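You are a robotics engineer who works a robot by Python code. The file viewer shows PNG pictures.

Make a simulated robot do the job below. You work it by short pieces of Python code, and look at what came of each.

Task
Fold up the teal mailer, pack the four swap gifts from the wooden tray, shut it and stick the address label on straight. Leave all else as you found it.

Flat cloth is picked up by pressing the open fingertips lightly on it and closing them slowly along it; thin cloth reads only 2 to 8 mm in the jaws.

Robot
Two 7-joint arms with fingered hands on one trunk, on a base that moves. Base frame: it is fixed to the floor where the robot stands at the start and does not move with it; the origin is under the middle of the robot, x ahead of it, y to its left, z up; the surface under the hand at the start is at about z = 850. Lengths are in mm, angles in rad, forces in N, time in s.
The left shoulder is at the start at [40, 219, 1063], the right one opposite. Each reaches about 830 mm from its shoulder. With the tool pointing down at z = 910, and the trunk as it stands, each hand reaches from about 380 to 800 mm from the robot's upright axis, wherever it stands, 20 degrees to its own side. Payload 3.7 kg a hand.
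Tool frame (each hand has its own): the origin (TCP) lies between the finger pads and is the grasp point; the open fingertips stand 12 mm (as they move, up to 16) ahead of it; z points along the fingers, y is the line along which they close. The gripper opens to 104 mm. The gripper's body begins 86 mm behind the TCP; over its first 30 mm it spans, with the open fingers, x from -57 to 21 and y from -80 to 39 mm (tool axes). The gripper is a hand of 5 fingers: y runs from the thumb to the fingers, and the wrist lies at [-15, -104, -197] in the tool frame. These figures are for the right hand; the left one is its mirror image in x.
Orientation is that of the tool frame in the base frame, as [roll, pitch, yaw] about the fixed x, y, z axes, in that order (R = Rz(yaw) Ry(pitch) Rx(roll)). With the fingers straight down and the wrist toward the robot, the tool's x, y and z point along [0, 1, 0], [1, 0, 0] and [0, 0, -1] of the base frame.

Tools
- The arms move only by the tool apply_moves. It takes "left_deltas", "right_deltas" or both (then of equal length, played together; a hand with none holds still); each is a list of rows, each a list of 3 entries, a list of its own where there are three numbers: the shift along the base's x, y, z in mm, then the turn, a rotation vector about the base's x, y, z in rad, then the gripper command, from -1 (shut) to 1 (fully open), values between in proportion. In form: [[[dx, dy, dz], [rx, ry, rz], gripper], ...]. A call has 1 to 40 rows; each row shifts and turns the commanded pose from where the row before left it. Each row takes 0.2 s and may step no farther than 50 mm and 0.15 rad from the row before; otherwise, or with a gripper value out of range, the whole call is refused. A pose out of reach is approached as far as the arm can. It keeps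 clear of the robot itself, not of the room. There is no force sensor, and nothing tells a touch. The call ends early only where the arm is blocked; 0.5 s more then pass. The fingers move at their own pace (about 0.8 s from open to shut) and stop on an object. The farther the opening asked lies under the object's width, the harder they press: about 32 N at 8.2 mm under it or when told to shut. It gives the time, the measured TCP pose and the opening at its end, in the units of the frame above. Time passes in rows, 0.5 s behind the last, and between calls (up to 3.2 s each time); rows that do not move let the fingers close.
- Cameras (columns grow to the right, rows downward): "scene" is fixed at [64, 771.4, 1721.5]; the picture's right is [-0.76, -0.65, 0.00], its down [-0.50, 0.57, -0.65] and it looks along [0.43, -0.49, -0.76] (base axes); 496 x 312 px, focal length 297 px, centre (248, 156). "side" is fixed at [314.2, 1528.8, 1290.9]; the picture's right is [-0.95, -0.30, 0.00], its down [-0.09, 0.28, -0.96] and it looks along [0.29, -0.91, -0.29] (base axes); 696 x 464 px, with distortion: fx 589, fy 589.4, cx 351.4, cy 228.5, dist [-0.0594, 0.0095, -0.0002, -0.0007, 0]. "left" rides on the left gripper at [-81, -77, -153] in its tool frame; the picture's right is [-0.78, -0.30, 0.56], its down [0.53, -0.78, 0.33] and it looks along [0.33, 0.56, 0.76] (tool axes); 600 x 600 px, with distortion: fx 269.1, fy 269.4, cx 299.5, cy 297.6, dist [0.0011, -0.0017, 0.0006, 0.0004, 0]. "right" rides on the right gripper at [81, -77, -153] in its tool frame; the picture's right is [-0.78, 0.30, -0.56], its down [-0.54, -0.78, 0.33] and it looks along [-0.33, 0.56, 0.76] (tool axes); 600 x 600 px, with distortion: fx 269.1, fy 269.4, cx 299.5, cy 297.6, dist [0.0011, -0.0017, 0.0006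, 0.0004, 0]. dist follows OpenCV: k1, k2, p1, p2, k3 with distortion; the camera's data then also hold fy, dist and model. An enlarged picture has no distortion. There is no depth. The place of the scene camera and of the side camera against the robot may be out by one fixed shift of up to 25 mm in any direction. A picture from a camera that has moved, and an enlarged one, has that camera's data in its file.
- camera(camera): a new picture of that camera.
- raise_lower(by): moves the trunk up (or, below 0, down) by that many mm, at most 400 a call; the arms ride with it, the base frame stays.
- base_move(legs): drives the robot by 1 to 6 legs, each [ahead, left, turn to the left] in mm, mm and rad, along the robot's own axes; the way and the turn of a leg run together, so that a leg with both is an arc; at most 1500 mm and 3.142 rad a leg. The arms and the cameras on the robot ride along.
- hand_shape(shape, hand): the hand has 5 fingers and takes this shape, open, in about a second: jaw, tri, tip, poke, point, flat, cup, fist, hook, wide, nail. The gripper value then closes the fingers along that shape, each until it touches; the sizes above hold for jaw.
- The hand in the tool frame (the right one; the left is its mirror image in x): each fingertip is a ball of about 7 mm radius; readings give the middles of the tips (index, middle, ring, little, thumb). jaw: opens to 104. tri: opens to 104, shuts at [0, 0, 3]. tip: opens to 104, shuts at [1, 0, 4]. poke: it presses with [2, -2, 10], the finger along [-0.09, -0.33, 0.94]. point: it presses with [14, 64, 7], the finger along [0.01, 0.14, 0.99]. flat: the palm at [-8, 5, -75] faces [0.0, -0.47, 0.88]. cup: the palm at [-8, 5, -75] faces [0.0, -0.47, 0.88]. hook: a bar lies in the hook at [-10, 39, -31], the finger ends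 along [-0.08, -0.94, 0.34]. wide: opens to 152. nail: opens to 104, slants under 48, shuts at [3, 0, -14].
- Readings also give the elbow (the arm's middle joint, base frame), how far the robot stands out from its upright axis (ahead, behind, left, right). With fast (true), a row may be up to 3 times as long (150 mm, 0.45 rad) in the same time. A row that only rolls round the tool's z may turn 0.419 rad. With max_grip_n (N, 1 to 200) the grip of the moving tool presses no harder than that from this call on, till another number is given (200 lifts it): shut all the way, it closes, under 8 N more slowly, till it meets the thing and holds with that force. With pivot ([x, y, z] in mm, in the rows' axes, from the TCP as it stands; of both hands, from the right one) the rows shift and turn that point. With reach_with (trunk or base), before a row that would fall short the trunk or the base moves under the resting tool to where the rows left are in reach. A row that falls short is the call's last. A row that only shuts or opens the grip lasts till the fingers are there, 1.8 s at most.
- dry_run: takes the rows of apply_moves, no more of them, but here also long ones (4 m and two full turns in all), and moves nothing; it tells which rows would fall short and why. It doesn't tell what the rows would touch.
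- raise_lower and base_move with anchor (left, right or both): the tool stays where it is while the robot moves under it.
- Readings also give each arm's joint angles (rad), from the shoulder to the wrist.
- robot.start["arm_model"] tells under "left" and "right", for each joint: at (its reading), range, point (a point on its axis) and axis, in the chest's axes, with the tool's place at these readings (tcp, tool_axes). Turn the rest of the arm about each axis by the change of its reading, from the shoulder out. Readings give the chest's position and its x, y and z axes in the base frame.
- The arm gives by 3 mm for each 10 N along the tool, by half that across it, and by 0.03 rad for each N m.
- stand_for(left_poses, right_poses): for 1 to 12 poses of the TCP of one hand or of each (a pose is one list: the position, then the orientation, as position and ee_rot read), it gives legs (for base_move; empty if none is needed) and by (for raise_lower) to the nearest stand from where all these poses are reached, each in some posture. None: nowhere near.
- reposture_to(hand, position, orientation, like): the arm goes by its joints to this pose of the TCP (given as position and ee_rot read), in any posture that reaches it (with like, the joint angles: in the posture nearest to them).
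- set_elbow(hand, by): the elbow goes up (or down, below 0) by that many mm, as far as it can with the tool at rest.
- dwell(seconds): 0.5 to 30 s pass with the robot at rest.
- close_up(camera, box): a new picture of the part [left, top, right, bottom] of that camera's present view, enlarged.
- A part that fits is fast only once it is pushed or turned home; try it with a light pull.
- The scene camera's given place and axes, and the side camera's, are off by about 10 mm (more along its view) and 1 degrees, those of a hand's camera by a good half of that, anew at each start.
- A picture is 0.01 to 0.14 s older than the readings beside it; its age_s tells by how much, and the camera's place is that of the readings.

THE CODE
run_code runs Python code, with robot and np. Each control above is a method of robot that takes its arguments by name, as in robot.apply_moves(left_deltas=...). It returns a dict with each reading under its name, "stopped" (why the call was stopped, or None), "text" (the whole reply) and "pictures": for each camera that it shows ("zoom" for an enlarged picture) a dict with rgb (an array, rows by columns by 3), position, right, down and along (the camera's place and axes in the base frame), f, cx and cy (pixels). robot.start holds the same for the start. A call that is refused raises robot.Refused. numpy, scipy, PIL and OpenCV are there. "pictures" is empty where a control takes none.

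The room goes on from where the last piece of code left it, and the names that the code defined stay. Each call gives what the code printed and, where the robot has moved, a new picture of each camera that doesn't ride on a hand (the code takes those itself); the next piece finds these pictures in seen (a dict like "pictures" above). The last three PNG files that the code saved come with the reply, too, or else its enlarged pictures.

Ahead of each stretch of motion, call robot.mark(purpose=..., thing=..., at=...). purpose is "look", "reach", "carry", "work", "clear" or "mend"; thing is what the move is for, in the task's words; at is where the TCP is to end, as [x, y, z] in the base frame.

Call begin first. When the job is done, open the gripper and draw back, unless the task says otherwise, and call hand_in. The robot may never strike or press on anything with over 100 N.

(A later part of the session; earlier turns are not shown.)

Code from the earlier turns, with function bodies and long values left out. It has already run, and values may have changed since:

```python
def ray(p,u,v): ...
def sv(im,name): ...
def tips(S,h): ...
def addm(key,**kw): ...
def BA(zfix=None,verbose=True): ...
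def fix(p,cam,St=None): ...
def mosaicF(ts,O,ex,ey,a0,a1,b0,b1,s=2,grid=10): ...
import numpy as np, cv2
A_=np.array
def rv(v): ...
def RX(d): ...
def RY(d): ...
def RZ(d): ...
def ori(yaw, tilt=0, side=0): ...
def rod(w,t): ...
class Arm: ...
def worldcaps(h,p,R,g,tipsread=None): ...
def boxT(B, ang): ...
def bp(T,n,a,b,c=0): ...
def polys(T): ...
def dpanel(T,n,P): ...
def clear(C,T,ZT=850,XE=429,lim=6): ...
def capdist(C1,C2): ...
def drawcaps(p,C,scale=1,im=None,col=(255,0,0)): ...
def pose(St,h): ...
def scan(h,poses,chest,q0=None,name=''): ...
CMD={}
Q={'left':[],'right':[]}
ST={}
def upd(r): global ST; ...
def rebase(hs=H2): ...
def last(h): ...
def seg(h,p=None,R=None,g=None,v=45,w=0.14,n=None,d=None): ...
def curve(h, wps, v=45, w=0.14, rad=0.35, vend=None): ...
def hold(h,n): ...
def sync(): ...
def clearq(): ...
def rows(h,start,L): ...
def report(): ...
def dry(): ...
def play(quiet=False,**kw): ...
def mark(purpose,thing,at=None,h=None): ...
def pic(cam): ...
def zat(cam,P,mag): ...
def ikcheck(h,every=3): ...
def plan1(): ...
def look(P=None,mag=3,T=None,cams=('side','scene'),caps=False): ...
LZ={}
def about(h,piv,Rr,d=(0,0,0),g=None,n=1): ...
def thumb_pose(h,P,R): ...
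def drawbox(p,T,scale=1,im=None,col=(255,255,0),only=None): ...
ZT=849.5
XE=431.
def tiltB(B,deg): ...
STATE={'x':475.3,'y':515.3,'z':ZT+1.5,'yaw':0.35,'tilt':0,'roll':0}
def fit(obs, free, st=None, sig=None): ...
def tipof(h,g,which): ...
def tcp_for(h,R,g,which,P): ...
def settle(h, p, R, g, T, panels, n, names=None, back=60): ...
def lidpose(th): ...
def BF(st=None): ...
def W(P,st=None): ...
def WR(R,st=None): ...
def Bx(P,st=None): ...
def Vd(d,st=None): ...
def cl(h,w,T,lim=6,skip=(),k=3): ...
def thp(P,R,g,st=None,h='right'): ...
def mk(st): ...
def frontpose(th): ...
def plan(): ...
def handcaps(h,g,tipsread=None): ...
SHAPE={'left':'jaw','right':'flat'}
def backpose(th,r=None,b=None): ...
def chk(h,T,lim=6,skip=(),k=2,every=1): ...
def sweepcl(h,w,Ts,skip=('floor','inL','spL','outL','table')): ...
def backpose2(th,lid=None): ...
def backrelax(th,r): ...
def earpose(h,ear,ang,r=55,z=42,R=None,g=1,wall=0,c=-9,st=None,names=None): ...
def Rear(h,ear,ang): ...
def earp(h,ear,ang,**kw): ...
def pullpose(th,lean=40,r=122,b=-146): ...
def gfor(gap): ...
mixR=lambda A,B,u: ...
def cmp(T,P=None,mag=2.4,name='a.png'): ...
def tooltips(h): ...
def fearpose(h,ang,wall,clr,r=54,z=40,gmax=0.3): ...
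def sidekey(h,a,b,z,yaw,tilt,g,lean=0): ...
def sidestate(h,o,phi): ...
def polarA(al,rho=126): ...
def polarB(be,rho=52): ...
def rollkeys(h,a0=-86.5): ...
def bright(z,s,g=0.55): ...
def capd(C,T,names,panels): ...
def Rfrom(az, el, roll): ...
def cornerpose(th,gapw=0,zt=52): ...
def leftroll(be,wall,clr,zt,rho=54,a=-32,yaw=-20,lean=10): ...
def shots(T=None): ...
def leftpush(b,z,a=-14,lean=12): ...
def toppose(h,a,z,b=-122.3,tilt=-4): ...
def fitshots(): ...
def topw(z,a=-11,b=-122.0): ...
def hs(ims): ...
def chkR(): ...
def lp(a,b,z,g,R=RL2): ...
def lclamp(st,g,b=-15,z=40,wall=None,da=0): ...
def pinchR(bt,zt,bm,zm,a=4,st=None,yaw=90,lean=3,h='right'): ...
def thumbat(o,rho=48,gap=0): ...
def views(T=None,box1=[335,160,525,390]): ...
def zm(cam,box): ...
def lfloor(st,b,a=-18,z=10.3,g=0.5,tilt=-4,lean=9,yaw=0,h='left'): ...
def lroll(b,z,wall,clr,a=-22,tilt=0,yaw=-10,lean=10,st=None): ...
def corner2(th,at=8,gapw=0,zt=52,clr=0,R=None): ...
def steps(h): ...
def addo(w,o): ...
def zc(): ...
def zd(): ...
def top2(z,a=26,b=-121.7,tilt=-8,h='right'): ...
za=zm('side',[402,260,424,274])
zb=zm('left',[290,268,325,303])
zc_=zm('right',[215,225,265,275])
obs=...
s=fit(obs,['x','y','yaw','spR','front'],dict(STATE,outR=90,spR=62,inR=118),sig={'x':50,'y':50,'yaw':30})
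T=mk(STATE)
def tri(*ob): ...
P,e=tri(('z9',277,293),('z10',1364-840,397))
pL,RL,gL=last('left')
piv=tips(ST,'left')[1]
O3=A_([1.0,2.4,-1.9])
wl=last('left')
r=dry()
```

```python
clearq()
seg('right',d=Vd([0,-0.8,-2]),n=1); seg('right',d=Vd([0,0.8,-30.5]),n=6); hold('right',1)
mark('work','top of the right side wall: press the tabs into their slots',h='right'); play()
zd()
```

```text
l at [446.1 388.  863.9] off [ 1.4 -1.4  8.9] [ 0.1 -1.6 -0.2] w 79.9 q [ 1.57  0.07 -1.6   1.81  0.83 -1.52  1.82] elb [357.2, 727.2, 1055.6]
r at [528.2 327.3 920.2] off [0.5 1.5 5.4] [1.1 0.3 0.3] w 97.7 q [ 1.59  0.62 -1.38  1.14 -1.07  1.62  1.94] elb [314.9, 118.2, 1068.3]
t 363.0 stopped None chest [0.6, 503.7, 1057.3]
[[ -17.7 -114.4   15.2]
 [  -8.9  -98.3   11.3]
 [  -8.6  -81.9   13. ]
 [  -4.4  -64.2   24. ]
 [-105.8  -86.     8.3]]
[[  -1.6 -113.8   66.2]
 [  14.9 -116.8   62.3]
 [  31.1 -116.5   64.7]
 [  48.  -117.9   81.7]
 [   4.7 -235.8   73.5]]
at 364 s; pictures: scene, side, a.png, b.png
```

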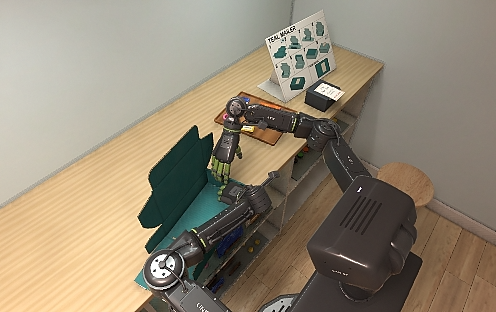

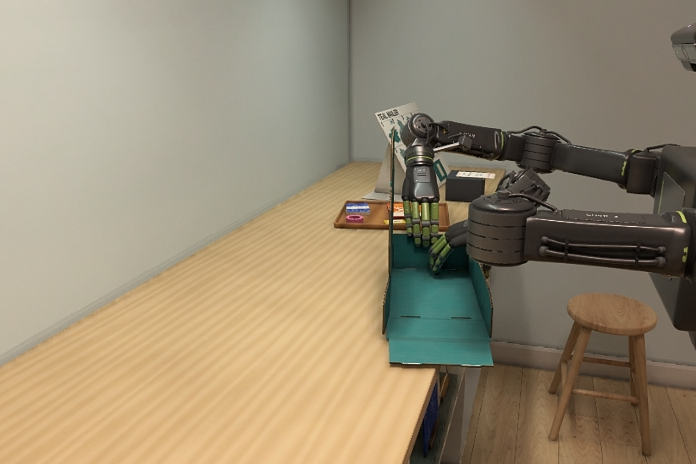

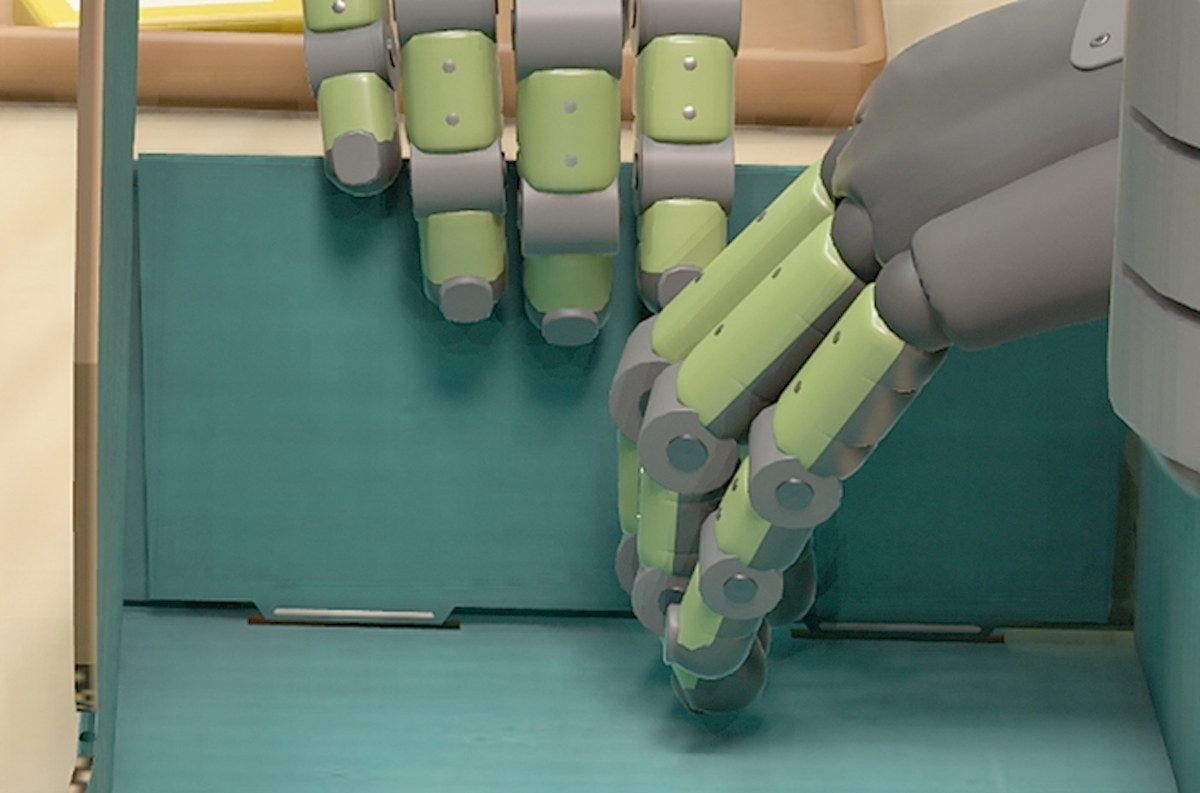

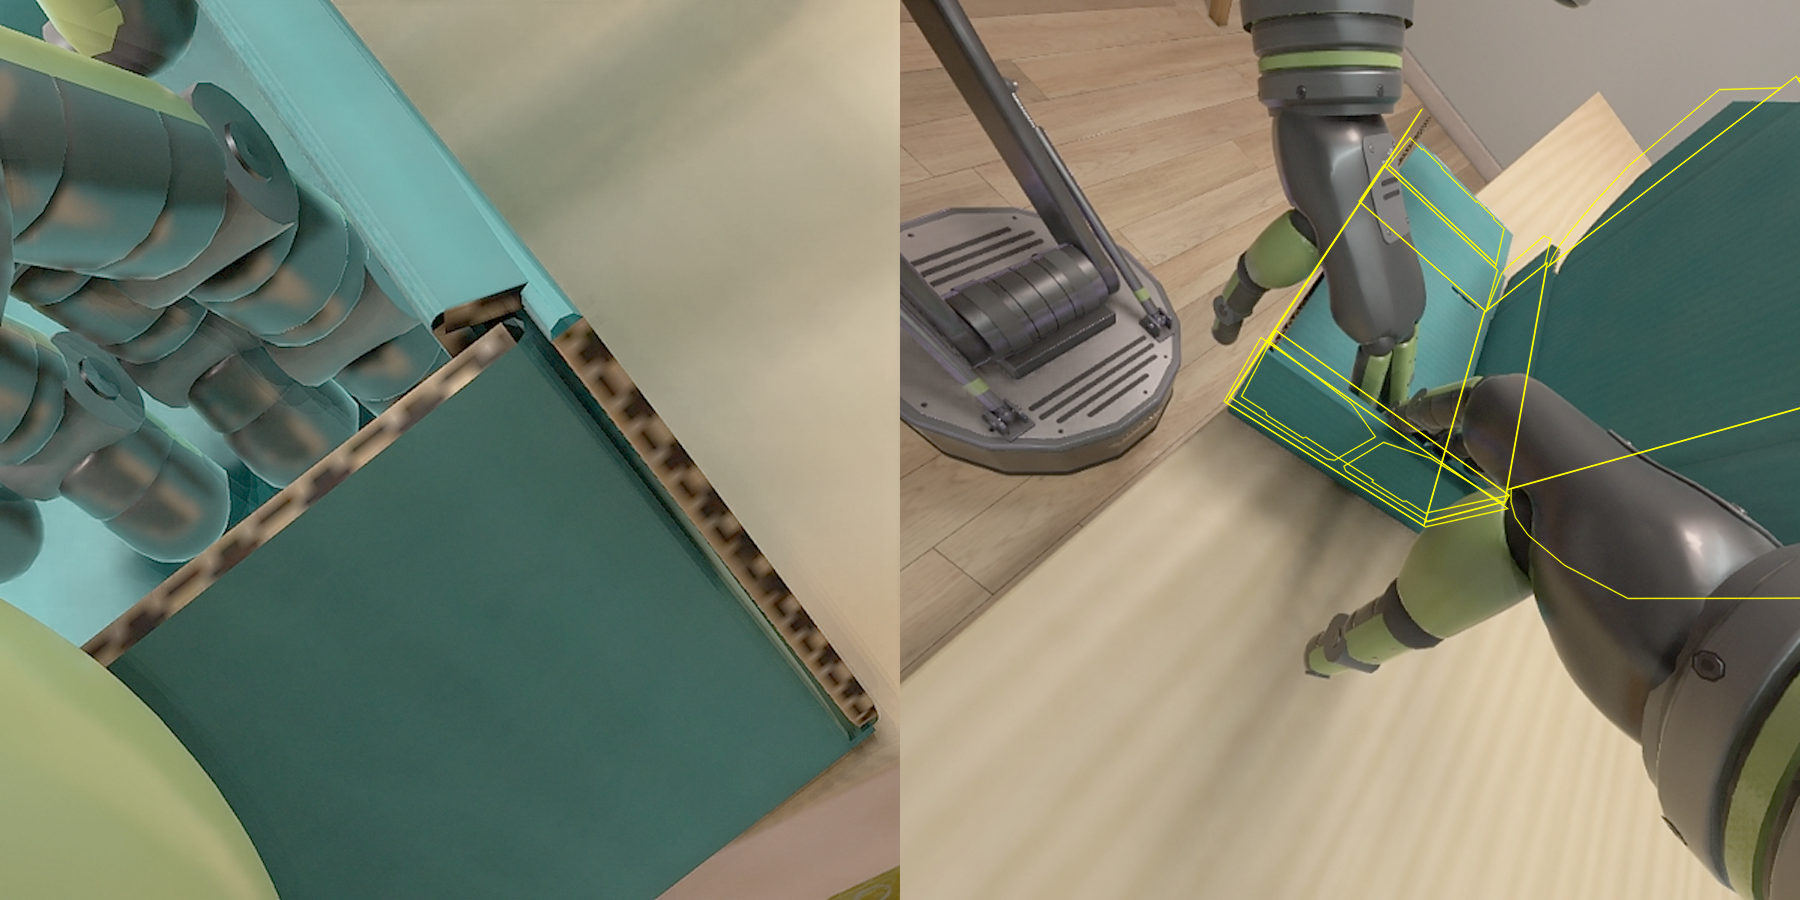

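```python
clearq()
pR,RR,gR=last('right')
STATE.update(x=486.5,y=492.5,yaw=12.6); T=mk(STATE)
Rn=WR(ori(90,15,3))
curve('right',[(pR+Vd([0,5,14]),RR,1.0),(pR+Vd([0,6,48]),mixR(RR,Rn,0.4),1.0),(pR+Vd([4,30,62]),Rn,1.0)],v=22)
chk('right',T,k=2,lim=10)
CLn=worldcaps('left',last('left')[0]+A_([1,-1,9]),*last('left')[1:]); print([round(float(capdist(worldcaps('right',*a),CLn)[0])) for a in Q['right']])
r=dry(); assert 'every row' in r['text']
mark('mend','top of the right side wall: lift to press with the fist',h='right'); play()
r=robot.hand_shape(shape='fist',hand='right'); upd(r); SHAPE['right']='fist'
print(r['text'][:1500]); print(tooltips('right'))
views(None,[370,120,500,290])
```

```text
0 [527. 331. 934.] 1.0 zmin 918 [(2.0, 'index', 'inR'), (3.0, 'middle', 'inR')]
1 [526. 331. 954.] 1.0 zmin 943 [(9.9, 'littleM', 'flR')]
2 [526. 341. 968.] 1.0 zmin 951 [(8.0, 'littleM', 'flR')]
3 [525. 356. 977.] 1.0 zmin 952 [(5.3, 'littleM', 'flR')]
[9, 20, 24, 30]
4 rows: every row is in reach
right fingertips at the last pose, as now bent (base frame): [[507.0, 407.0, 990.0], [523.0, 413.0, 988.0], [539.0, 416.0, 991.0], [557.0, 412.0, 1007.0], [538.0, 298.0, 961.0]]
l at [447.3 387.  864.8] off [ 2.6 -2.4  9.8] [ 0.1 -1.6 -0.3] w 78.3 q [ 1.57  0.07 -1.6   1.81  0.83 -1.52  1.82] elb [356.6, 727.4, 1059.4]
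r at [525.8 356.4 978.2] off [0.7 0.5 1.4] [-0.1  0.2  0.1] w 95.4 q [ 1.57  0.62 -1.24  1.04 -0.84  1.64  1.94] elb [315.1, 120.3, 1062.2]
t 367.9 stopped None chest [3.2, 502.7, 1057.9]
time_s: 369.5
left_position: [447.6, 388.1, 863.2]
left_ee_rot: [3.078, 0.17, 1.564]
left_gripper_width: 78.2
left_shape: jaw
left_fingertips: [[-6.1, 46.1, 4.4], [11.1, 45.3, 3.6], [27.0, 46.4, -0.3], [43.1, 47.0, -14.3], [0.0, -47.1, 3.2]]
left_joint angles: [1.569, 0.068, -1.599, 1.813, 0.834, -1.524, 1.819]
left_elbow: [356.6, 727.4, 1059.4]
right_position: [526.3, 354.9, 976.9]
right_ee_rot: [2.88, -0.055, -2.907]
right_gripper_width: 0.2
right_shape: fist
right_fingertips: [[6.5, -5.7, -55.7], [-9.7, -6.5, -54.9], [-24.8, -10.5, -57.2], [-37.4, -11.4, -60.6], [21.2, 21.4, -19.3]]
right_joint angles: [1.564, 0.62, -1.239, 1.045, -0.846, 1.639, 1.941]
right_elbow: [316.9, 118.3, 1058.0]
trunk travel left (down, up): [-300.0, 171.0]
robot x, y, heading: [1.3, 504.9, 0.01]
stands out: [634.0, 400.0, 280.0, 460.0]
chest position: [2.8, 502.9, 1057.9]
chest axes: [[0.9999, 0.0114, -0.0011], [-0.0114, 0.9999, 0.0012], [0.0011, -0.0012, 1.0]]
[[7.0, -6.0, -56.0], [-10.0, -7.0, -55.0], [-25.0, -10.0, -57.0], [-37.0, -11.0, -61.0], [21.0, 21.0, -19.0]]
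at 369 s; pictures: scene, side, a.png, b.png
```

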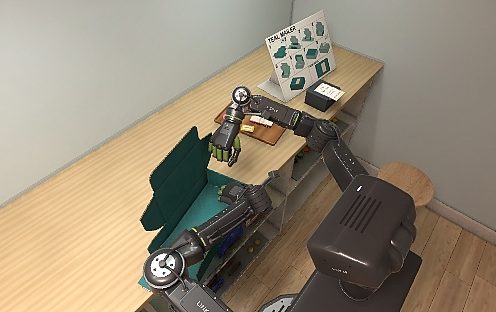

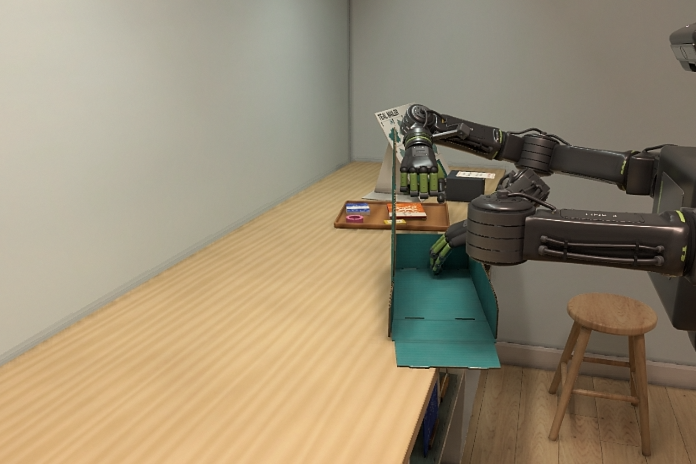

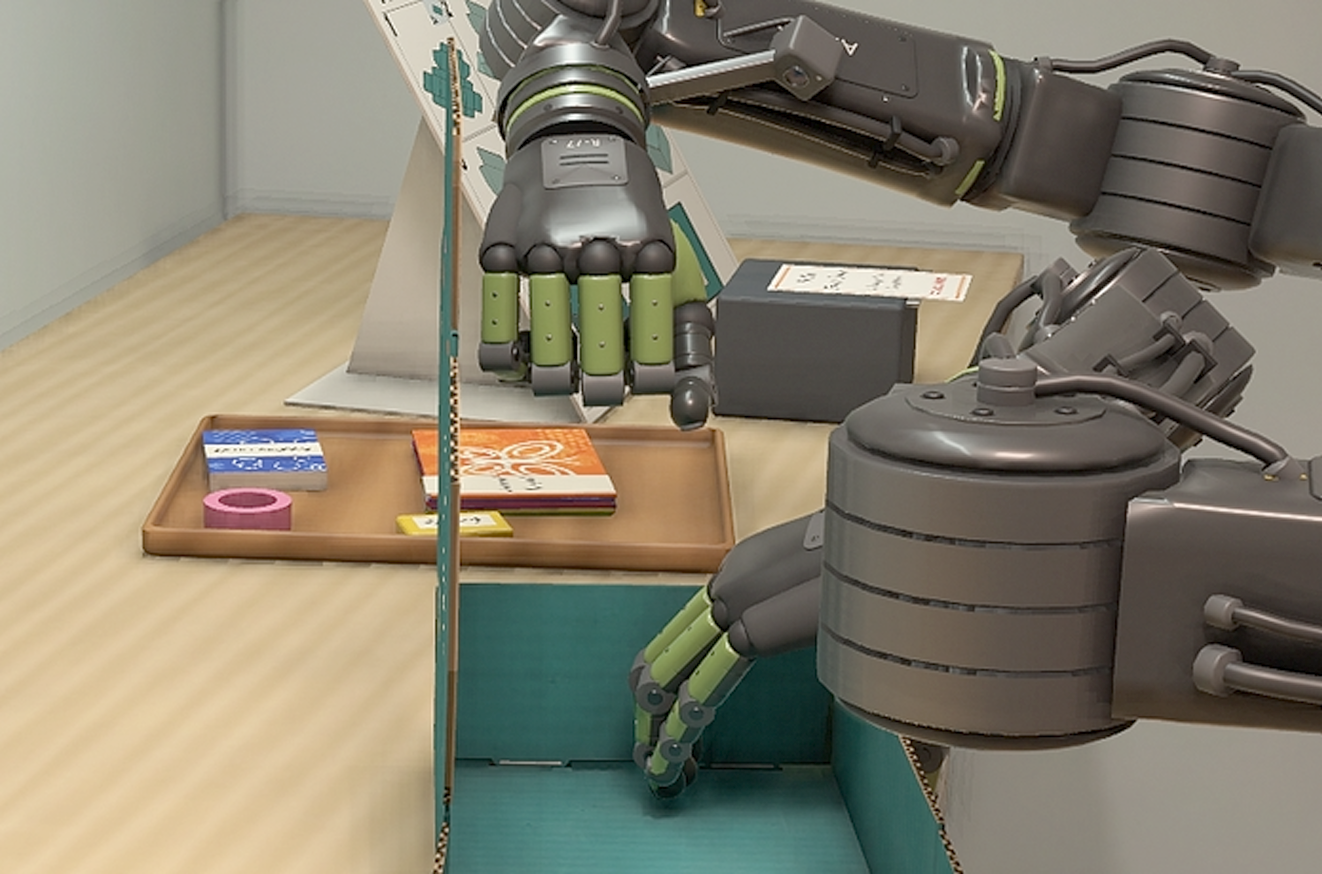

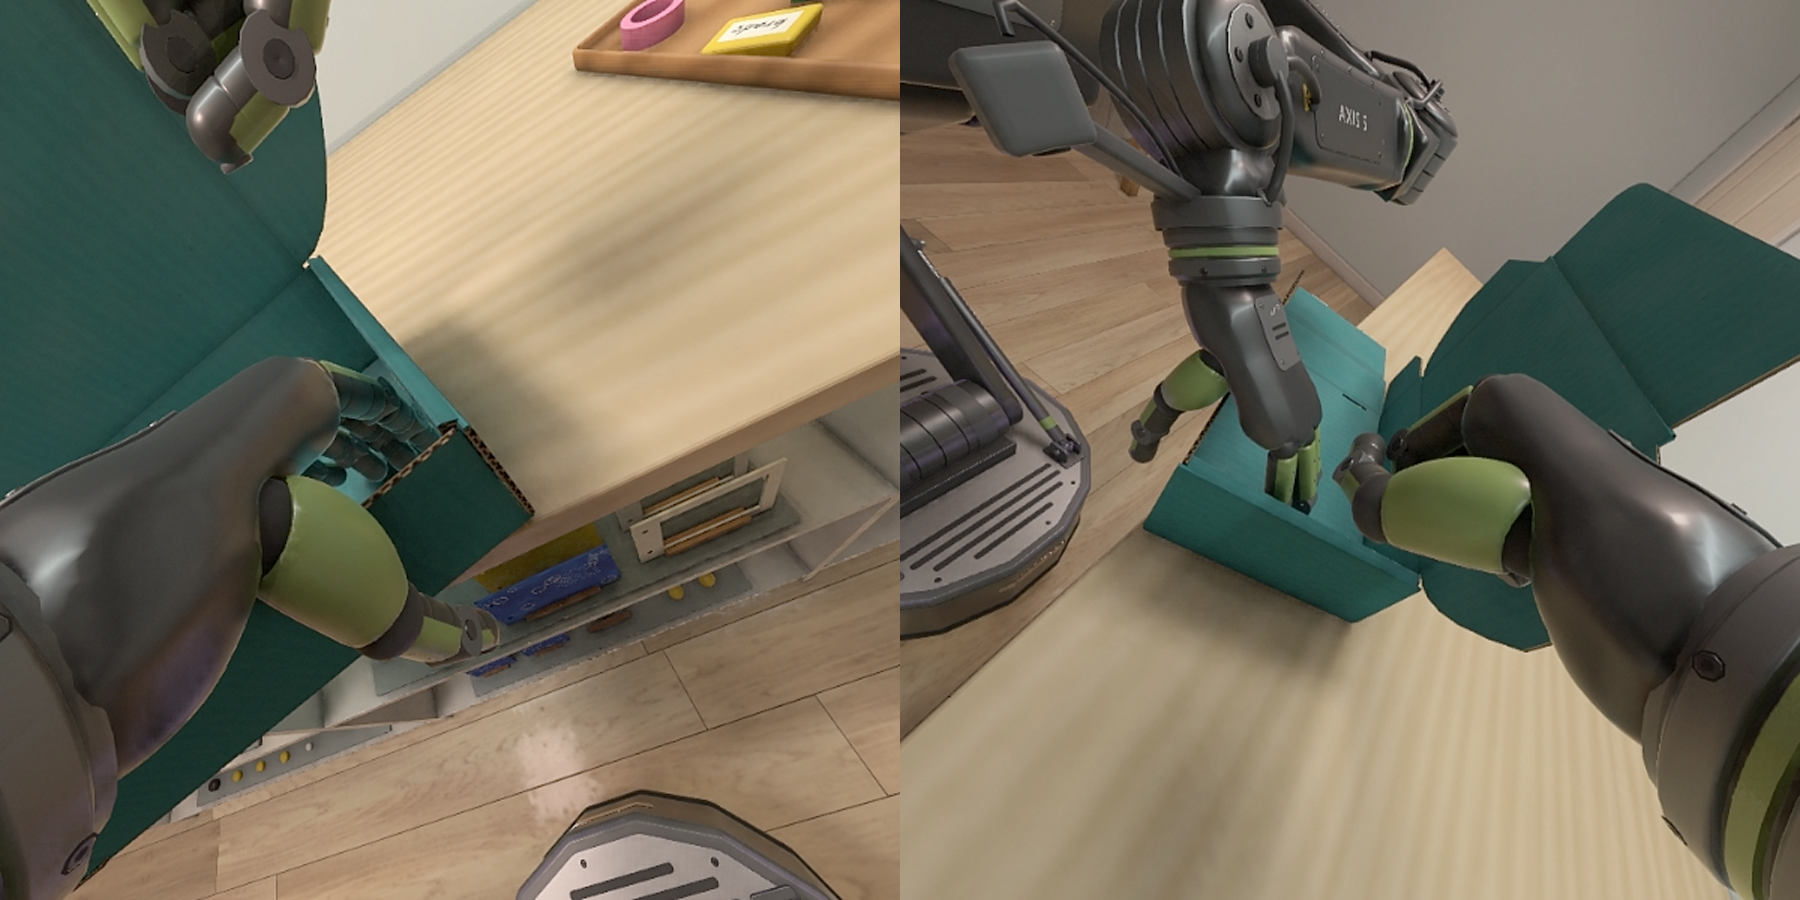

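```python
mark('mend','top of the right side wall: hand shape for pressing',h=None,at=[float(v) for v in CMD['right'][0]])
r=robot.hand_shape(shape='tip',hand='right'); upd(r); SHAPE['right']='tip'
print(tooltips('right'), r['right_gripper_width'] if 'right_gripper_width' in r else '')
z1=zm('side',[385,140,465,240]); LZ['z1']=(z1,1.9); pl=pic('left'); pr=pic('right'); LZ['l']=(pl,1.5); LZ['r']=(pr,1.5)
z2=zat('scene',CMD['right'][0]+A_([0,0,30]),7); LZ['z2']=(z2,2.6)
sv(hs([bright(z1,1.9,0.7)[:,250:1100],bright(z2,2.6,0.7)[:,150:1150]]),'a.png'); sv(hs([bright(pl,1.5,0.7),bright(pr,1.5,0.7)]),'b.png')
```

```text
[[1.0, 56.0, 3.0], [-8.0, -5.0, -48.0], [-25.0, -9.0, -58.0], [-36.0, -10.0, -64.0], [2.0, -57.0, 3.0]] 92.0
at 370 s; pictures: scene, side, a.png, b.png
```

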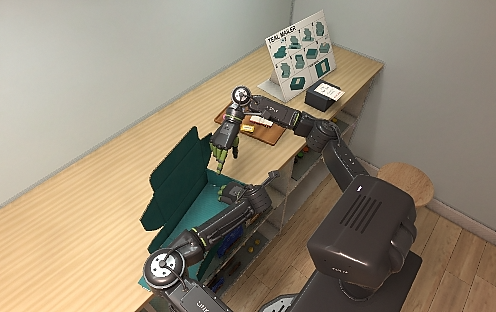

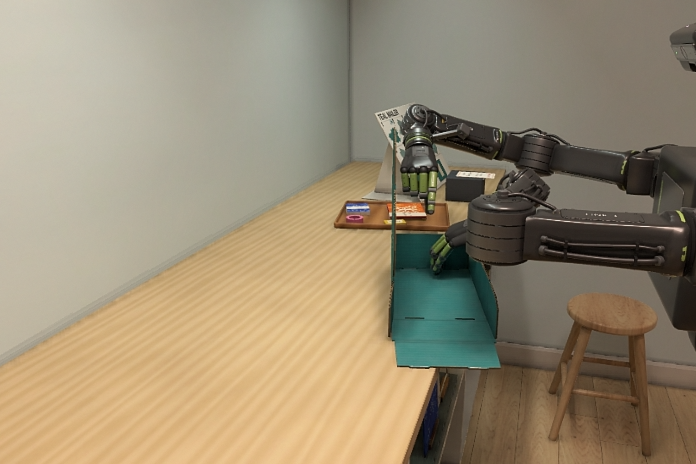

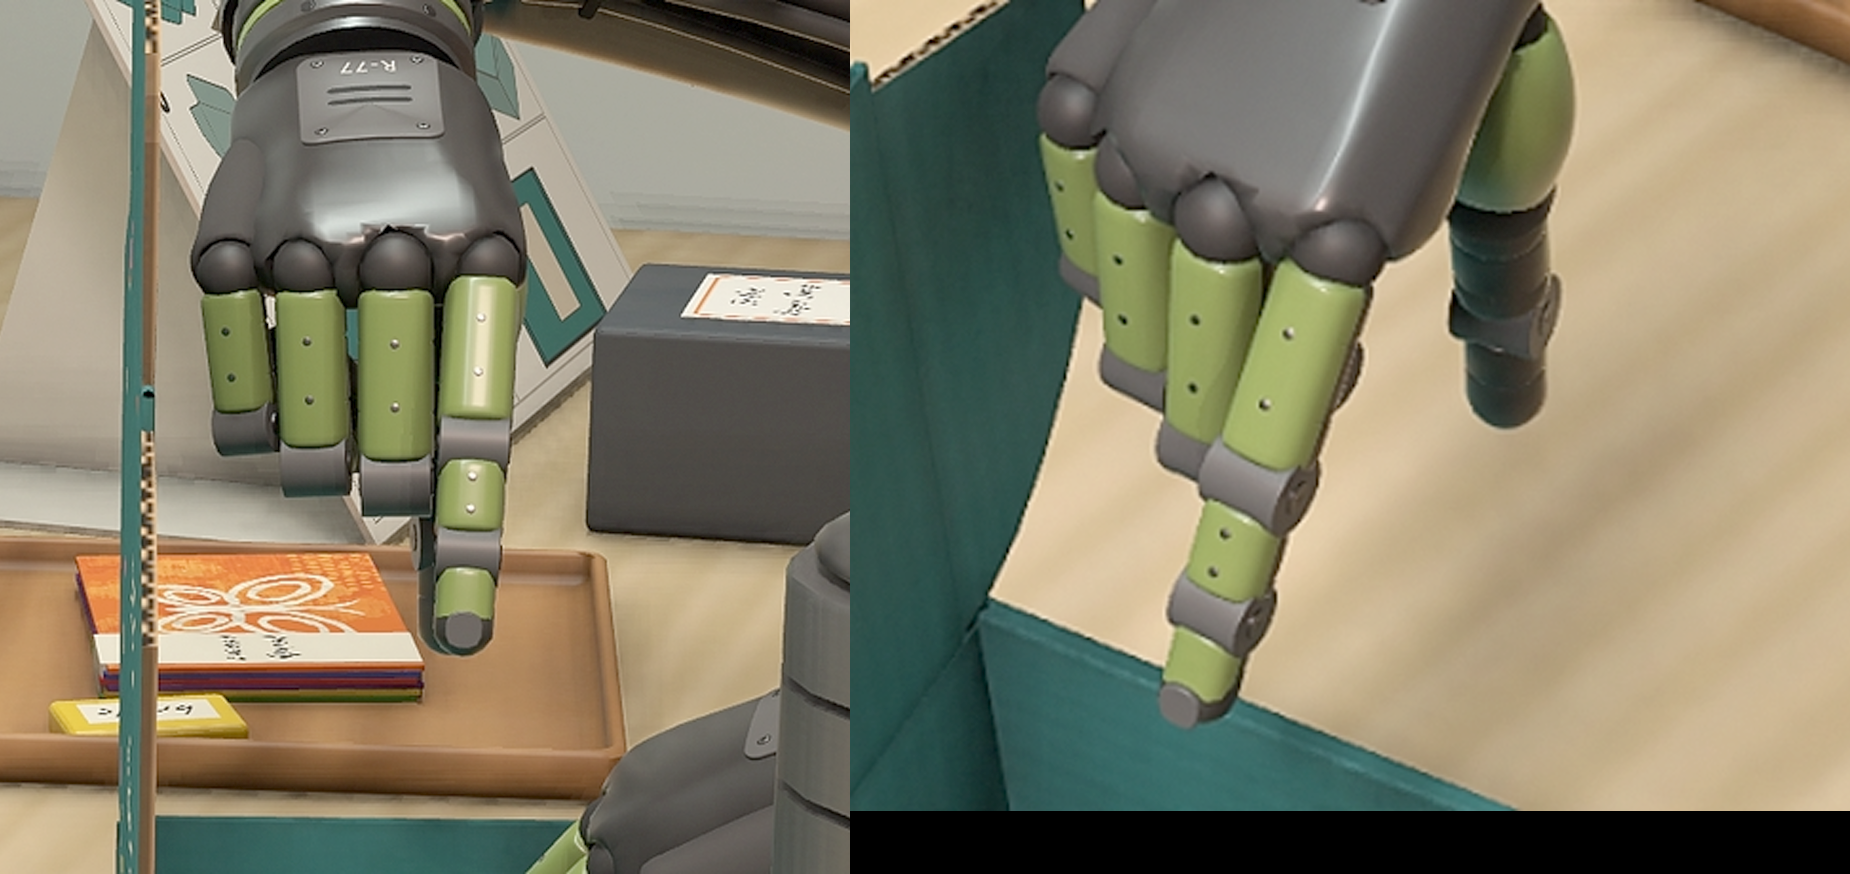

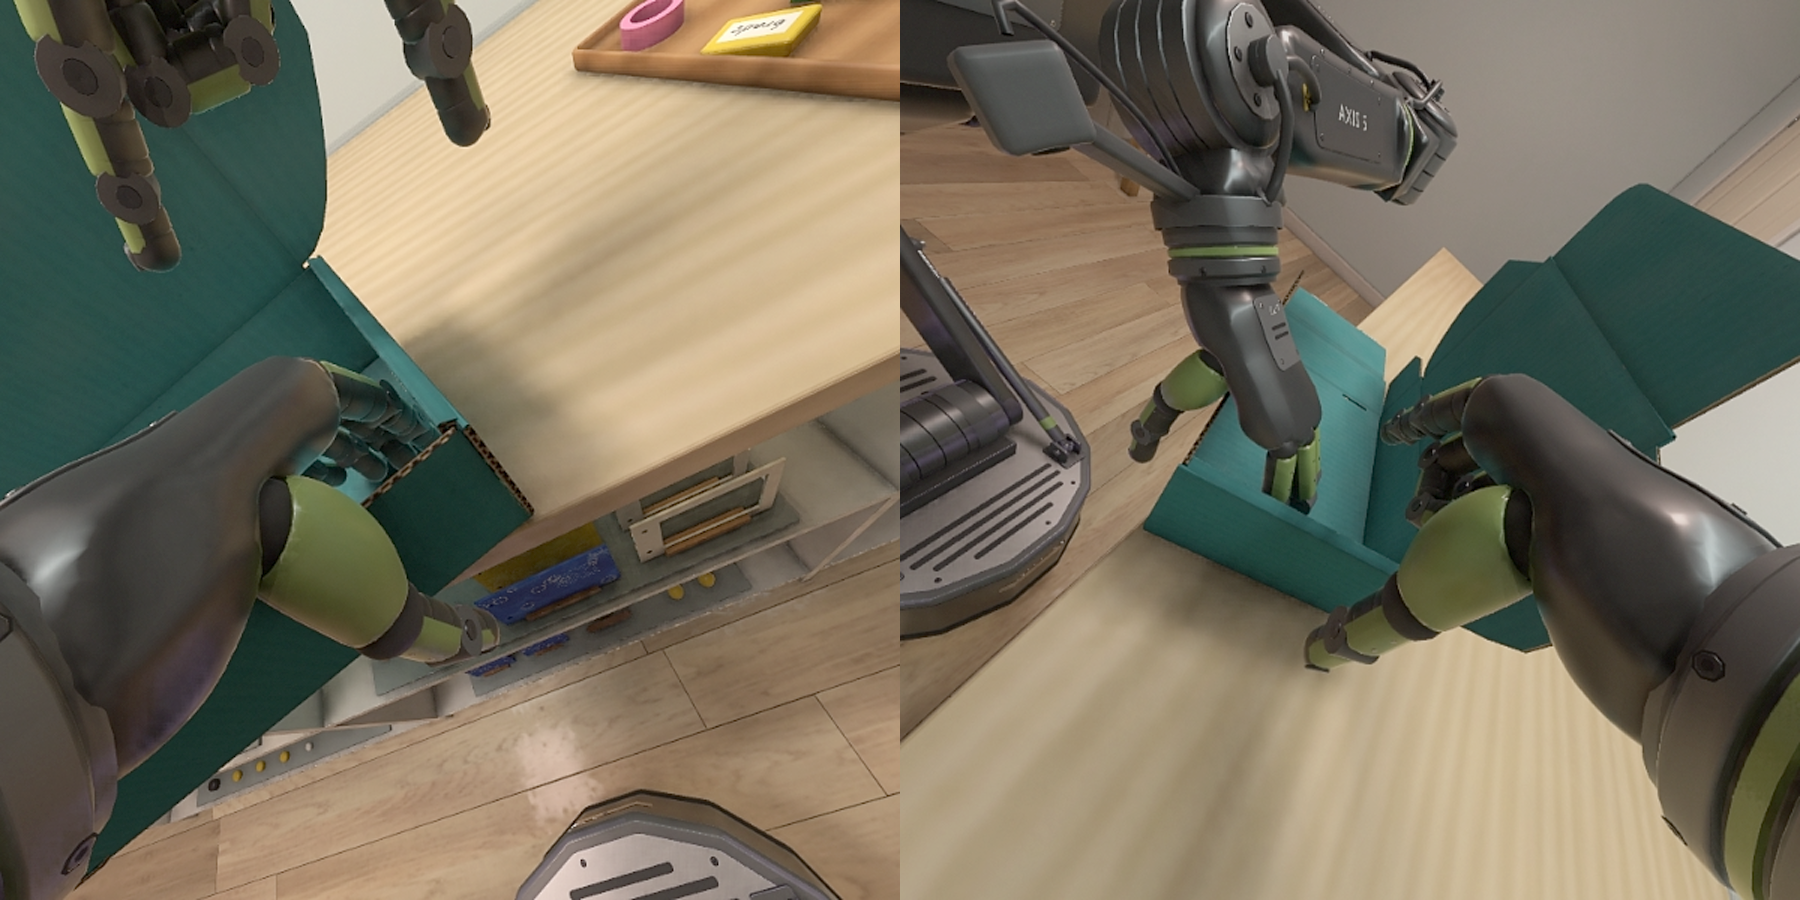

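```python
pT,RT=pose(ST,'right')[:2]
def onx(k,u,v,x):
    p,s=LZ[k]; O,d=ray(p,(u+.5)/s-.5,(v+.5)/s-.5); o=(O-pT)@RT; e=d@RT; return (o+e*(x-o[0])/e[0]).round(1)
print('midPIP',onx('l',159,94,-2),'midDIP',onx('l',254,53,-2),'phalanx back',onx('l',192,111,-9),onx('l',246,89,-9),'PIP low',onx('l',170,126,-3),'DIP low',onx('l',262,84,-2))
print('idxPIP',onx('l',80,76,13),'idxDIP',onx('l',127,197,10),'tip',onx('l',158,250,1),'thumbIP',onx('l',449,48,10),'thumbtip',onx('l',466,125,2))
print('side: midPIP low',onx('z1',250+395,516,-10),'ring',onx('z1',250+316,496,-27))
z=zm('side',[350,300,520,390]); LZ['z4']=(z,1.3); sv(bright(z,1.3,0.7),'c.png'); zd()
```

```text
midPIP [ -2.   31.5 -28.7] midDIP [ -2.   2. -30.] phalanx back [ -9.   25.8 -23.1] [ -9.    7.9 -23.5] PIP low [ -3.   33.5 -21.8] DIP low [ -2.    3.5 -23.4]
idxPIP [ 13.   44.8 -35.7] idxDIP [ 10.   53.3 -11.6] tip [ 1.  57.   4.3] thumbIP [ 10.  -53.7 -16.8] thumbtip [  2.  -59.    4.8]
side: midPIP low [-10.   32.9 -21.9] ring [-27.  -23.8 -28.4]
[[ -17.5 -110.1   12.9]
 [ -13.6  -93.4   11.2]
 [ -10.   -77.3   12.5]
 [  -6.2  -59.5   23.6]
 [-107.1  -83.9    7.8]]
[[   7.4  -87.7  138.8]
 [  19.9 -159.9  172.3]
 [  36.7 -166.2  179.2]
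 [  48.5 -168.4  184.7]
 [   6.5 -196.8  110.1]]
at 370 s; pictures: c.png, a.png, b.png
```

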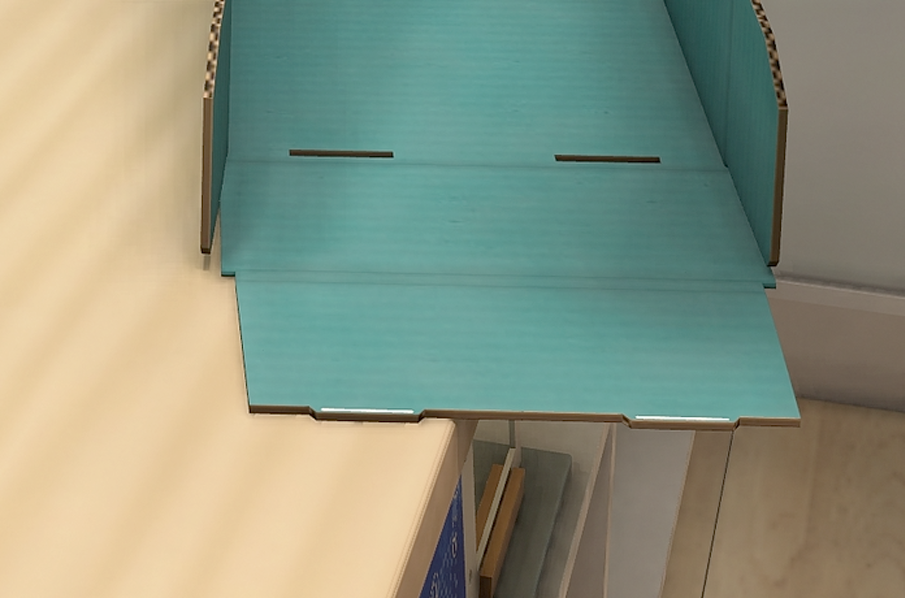

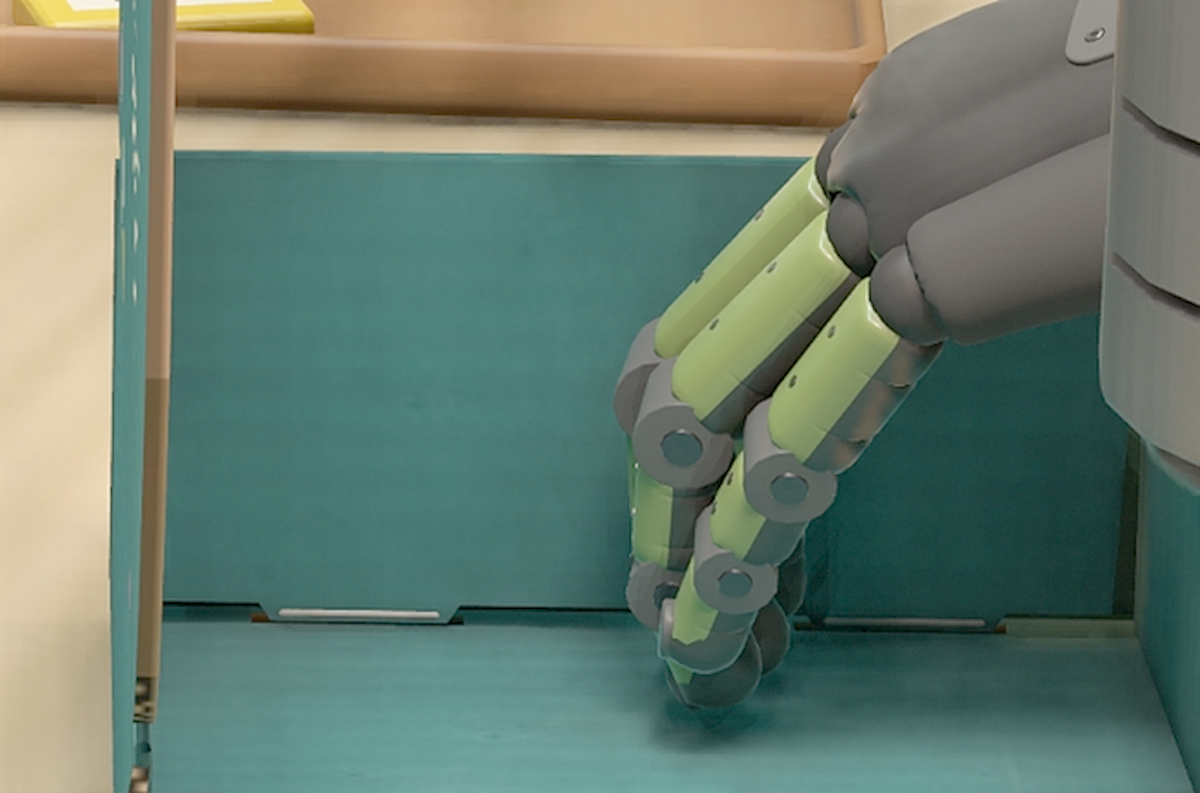

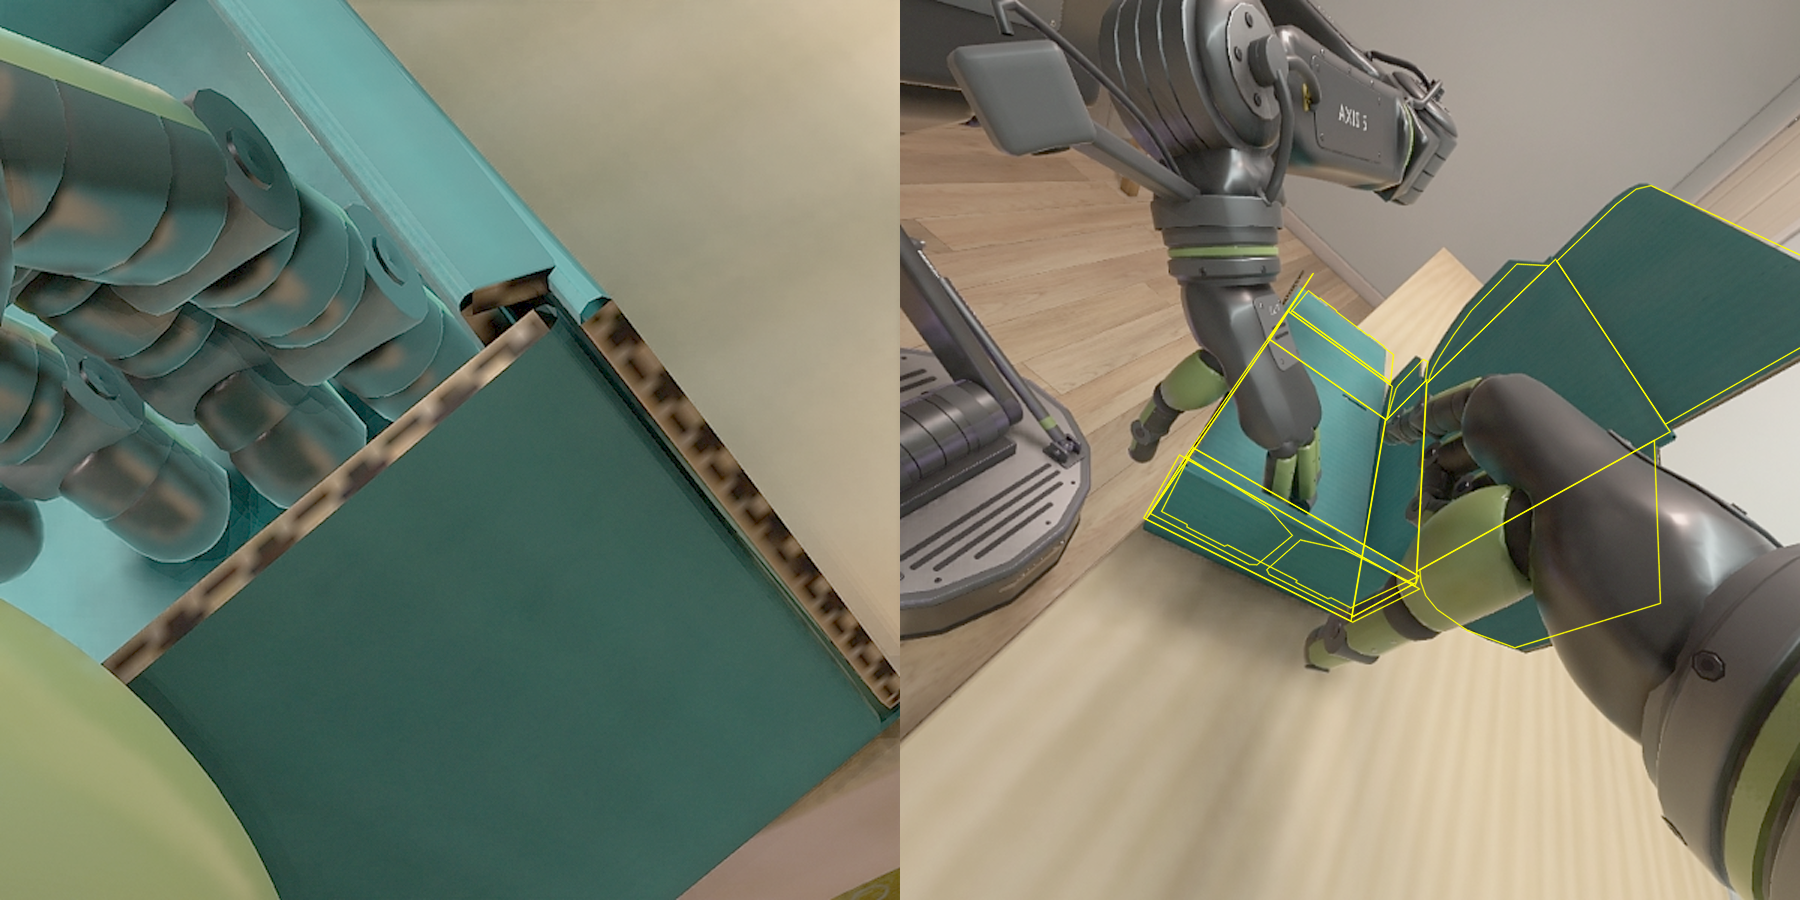

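```python
obs=[('z4',248,405,'inL',76,280.6),('z4',800,419,'inL',-76,280.6),('z4',289.5,152.5,'floor',60,119.2),('z4',393,154.5,'floor',26.5,119.2),('z4',555,158,'floor',-26.5,119.2),('z4',660,160,'floor',-60,119.2),
 ('z5',252,618,'floor',60,-119.2),('z5',464,622,'floor',26.5,-119.2),('z5',1006,631,'floor',-60,-119.2),
 ('z8',598,317,'outR',-83,-200.8,0),('z8',472,304,'spR',-79,-207.6,0),('z8',550,280,'spR',-79,-200.8,0),('z8',540,322,'front',-156.4,-122.6,0),('r',1144-900,527,'outR',-83,-125.7,-1.5),('l',531,517,'outR',-83,-125.7,0),('l',317,257,'outR',83,-200.8,-1)]
s=fit(obs,['x','y','yaw','spR','front','outR'],dict(STATE),sig={'x':50,'y':50,'yaw':30})
STATE.update(s); STATE['inR']=177-STATE['spR']; T=mk(STATE)
print(Bx(tips(ST,'left')).round(1),'ridge',Bx(bp(T,'spR',20,-207.6,-1.5)).round(1))
def tipcaps(h,p,R,g):
    # capsules of the tip shape: jaw's index, thumb and palm, three curled fingers
    sh=SHAPE[h]; SHAPE[h]='jaw'; C=worldcaps(h,p,R,g); SHAPE[h]=sh; s=1 if h=='right' else -1
    C=[c for c in C if not (c[0][:4] in('midd','ring','litt') and not c[0].endswith('M'))]
    C=[(n,a+(R[:,0]*-5*s if n in('index','indexD') else 0),b+(R[:,0]*-3*s if n in('index','indexD') else 0),r) for n,a,b,r in C]
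    for nm,x,dz in (('midK',-10,0),('ringK',-27,-4),('litK',-42,-13)):
        P=[p+R@A_([s*x,y,z+dz]) for y,z in ((20,-82-dz*0.7),(31,-30),(2,-30.5),(-6,-49))]
        C+=[(nm+'P',P[0],P[1],9.),(nm,P[1],P[2],7.8),(nm+'D',P[2],P[3],7.5)]
    return C
def knuck(z,a=23,b=-120.3,g=0.5,tilt=-3,lean=0,h='right',yk=25):
    s=1 if h=='right' else -1; R=WR(ori(s*90,tilt,s*lean)); return W([a,s*b,z])-R@A_([-10*s,yk,-22.5]),R,g
pm,Rm=pose(ST,'left')[:2]; CLn=worldcaps('left',pm,Rm,0.5)
for lean in (-3,0,3):
  for z,g in ((95,0.5),(81.5,0.5),(78,0.15)):
    w=knuck(z,g=g,lean=lean); C=tipcaps('right',*w)
    print(lean,z,[(float(a),b,c) for a,b,c in clear(C,T,ZT,XE,lim=12)][:5],capdist(C,CLn),{n:Bx(a).round(0).tolist() for n,a,b,r in C if n in('index','wrist')})
```

```text
{'x': 484.0, 'y': 490.7, 'yaw': 14.4, 'spR': 53.8, 'front': 90.5, 'outR': 90.3} res [0.3 0.3 0.3 0.5 0.3 0.5 0.3 0.7 0.3 0.8 0.6 0.4 0.2 2.4 1.3 1. ]
[[ -18.  -108.4   12.9]
 [ -13.6  -91.8   11.2]
 [  -9.6  -75.8   12.5]
 [  -5.2  -58.1   23.6]
 [-106.8  -79.4    7.8]] ridge [  20.  -120.7   81.8]
-3 95 [(7.9, 'littleM', 'flR'), (9.5, 'index', 'inR'), (10.6, 'littleM', 'lid'), (11.2, 'indexD', 'inR'), (11.7, 'index', 'spR')] (np.float64(14.9), 'index', 'middleP') {'index': [13.0, -101.0, 68.0], 'wrist': [19.0, -240.0, 276.0]}
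-3 81.5 [(-0.5, 'midK', 'spR'), (0.1, 'midKP', 'inR'), (0.5, 'midK', 'inR'), (0.6, 'midKP', 'spR'), (4.4, 'ringK', 'spR')] (np.float64(11.9), 'index', 'middleP') {'index': [13.0, -101.0, 54.0], 'wrist': [19.0, -240.0, 263.0]}
-3 78 [(-4.0, 'midK', 'spR'), (-3.0, 'midK', 'inR'), (-2.7, 'midKP', 'inR'), (-1.5, 'midKP', 'spR'), (-0.4, 'index', 'inR')] (np.float64(15.4), 'index', 'middleP') {'index': [13.0, -110.0, 51.0], 'wrist': [19.0, -240.0, 259.0]}
0 95 [(4.8, 'littleM', 'flR'), (7.9, 'littleM', 'lid'), (9.5, 'index', 'inR'), (9.9, 'heel', 'flR'), (11.4, 'indexD', 'inR')] (np.float64(13.9), 'index', 'middleP') {'index': [12.0, -101.0, 68.0], 'wrist': [28.0, -240.0, 276.0]}
0 81.5 [(-0.5, 'midK', 'spR'), (0.1, 'midKP', 'inR'), (0.5, 'midK', 'inR'), (0.6, 'midKP', 'spR'), (3.5, 'ringK', 'spR')] (np.float64(11.3), 'index', 'middleP') {'index': [12.0, -101.0, 55.0], 'wrist': [28.0, -240.0, 263.0]}
0 78 [(-4.0, 'midK', 'spR'), (-3.0, 'midK', 'inR'), (-2.7, 'midKP', 'inR'), (-1.5, 'midKP', 'spR'), (-0.4, 'index', 'inR')] (np.float64(15.2), 'index', 'middleP') {'index': [12.0, -110.0, 51.0], 'wrist': [28.0, -240.0, 259.0]}
3 95 [(1.7, 'littleM', 'flR'), (5.3, 'heel', 'flR'), (5.4, 'littleM', 'lid'), (9.6, 'index', 'inR'), (10.5, 'litKP', 'flR')] (np.float64(13.1), 'index', 'middleP') {'index': [11.0, -101.0, 69.0], 'wrist': [37.0, -240.0, 276.0]}
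3 81.5 [(-0.5, 'midK', 'spR'), (0.1, 'midKP', 'inR'), (0.5, 'midK', 'inR'), (0.6, 'midKP', 'spR'), (1.9, 'littleM', 'flR')] (np.float64(10.6), 'index', 'middleP') {'index': [11.0, -101.0, 55.0], 'wrist': [37.0, -240.0, 262.0]}
3 78 [(-4.0, 'midK', 'spR'), (-3.0, 'midK', 'inR'), (-2.7, 'midKP', 'inR'), (-1.5, 'midKP', 'spR'), (-0.9, 'ringK', 'spR')] (np.float64(15.0), 'index', 'middleP') {'index': [11.0, -110.0, 52.0], 'wrist': [37.0, -240.0, 259.0]}
at 370 s; pictures: none, as the robot has not moved
```

```python
clearq()
O3=A_([-0.5,0.8,-1.2]); kw=dict(a=21,lean=-2)
curve('right',[addo(knuck(118,g=0.55,b=-123,**kw),O3),addo(knuck(94,g=0.5,**kw),O3)],v=18,w=0.13)
seg('right',*addo(knuck(83,g=0.45,**kw),O3),n=1); seg('right',*addo(knuck(78,g=0.35,**kw),O3),n=1); seg('right',*addo(knuck(74.5,g=0.25,**kw),O3),n=1); seg('right',*addo(knuck(74.5,g=0.1,**kw),O3),n=1); hold('right',2)
for w in Q['right']: C=tipcaps('right',*w); print([(float(a),b,c) for a,b,c in clear(C,T,ZT,XE,lim=8)][:3],round(float(capdist(C,CLn)[0])))
r=dry(); assert 'every row' in r['text']; print(steps('right'))
mark('work','right side wall: knuckle on its top, inner wall out',h='right'); play(max_grip_n=16)
zd()
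```

```text
[(7.7, 'littleM', 'flR')] 27
[] 26
[] 20
[] 12
[(-0.1, 'midK', 'spR'), (0.9, 'midK', 'inR'), (0.9, 'midKP', 'inR')] 10
[(-5.1, 'midK', 'spR'), (-4.1, 'midK', 'inR'), (-2.8, 'midKP', 'inR')] 10
[(-7.8, 'midK', 'spR'), (-7.5, 'midK', 'inR'), (-4.0, 'ringK', 'spR')] 11
[(-7.8, 'midK', 'spR'), (-7.5, 'midK', 'inR'), (-4.0, 'ringK', 'spR')] 13
[(-7.8, 'midK', 'spR'), (-7.5, 'midK', 'inR'), (-4.0, 'ringK', 'spR')] 13
[(-7.8, 'midK', 'spR'), (-7.5, 'midK', 'inR'), (-4.0, 'ringK', 'spR')] 13
10 rows: every row is in reach
right fingertips at the last pose, as now bent (base frame): [[516.0, 406.0, 896.0], [539.0, 351.0, 949.0], [555.0, 352.0, 960.0], [566.0, 353.0, 968.0], [546.0, 293.0, 903.0]]
(np.float64(16.7405997069708), np.float64(0.12090552746056936))
Traceback (most recent call last):
  File "code200", line 7, in <module>
    mark('work','right side wall: knuckle on its top, inner wall out',h='right'); play(max_grip_n=16)
                                                                                  ~~~~^^^^^^^^^^^^^^^
  File "code13", line 114, in pose
    def pose(St,h): return A_(St[h+'_position'],float),Rm(St[h+'_ee_rot'])
                                                       ~~^^^^^^^^^^^^^^^^^
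TypeError: 'numpy.ndarray' object is not callable
at 374 s; pictures: scene, side
```

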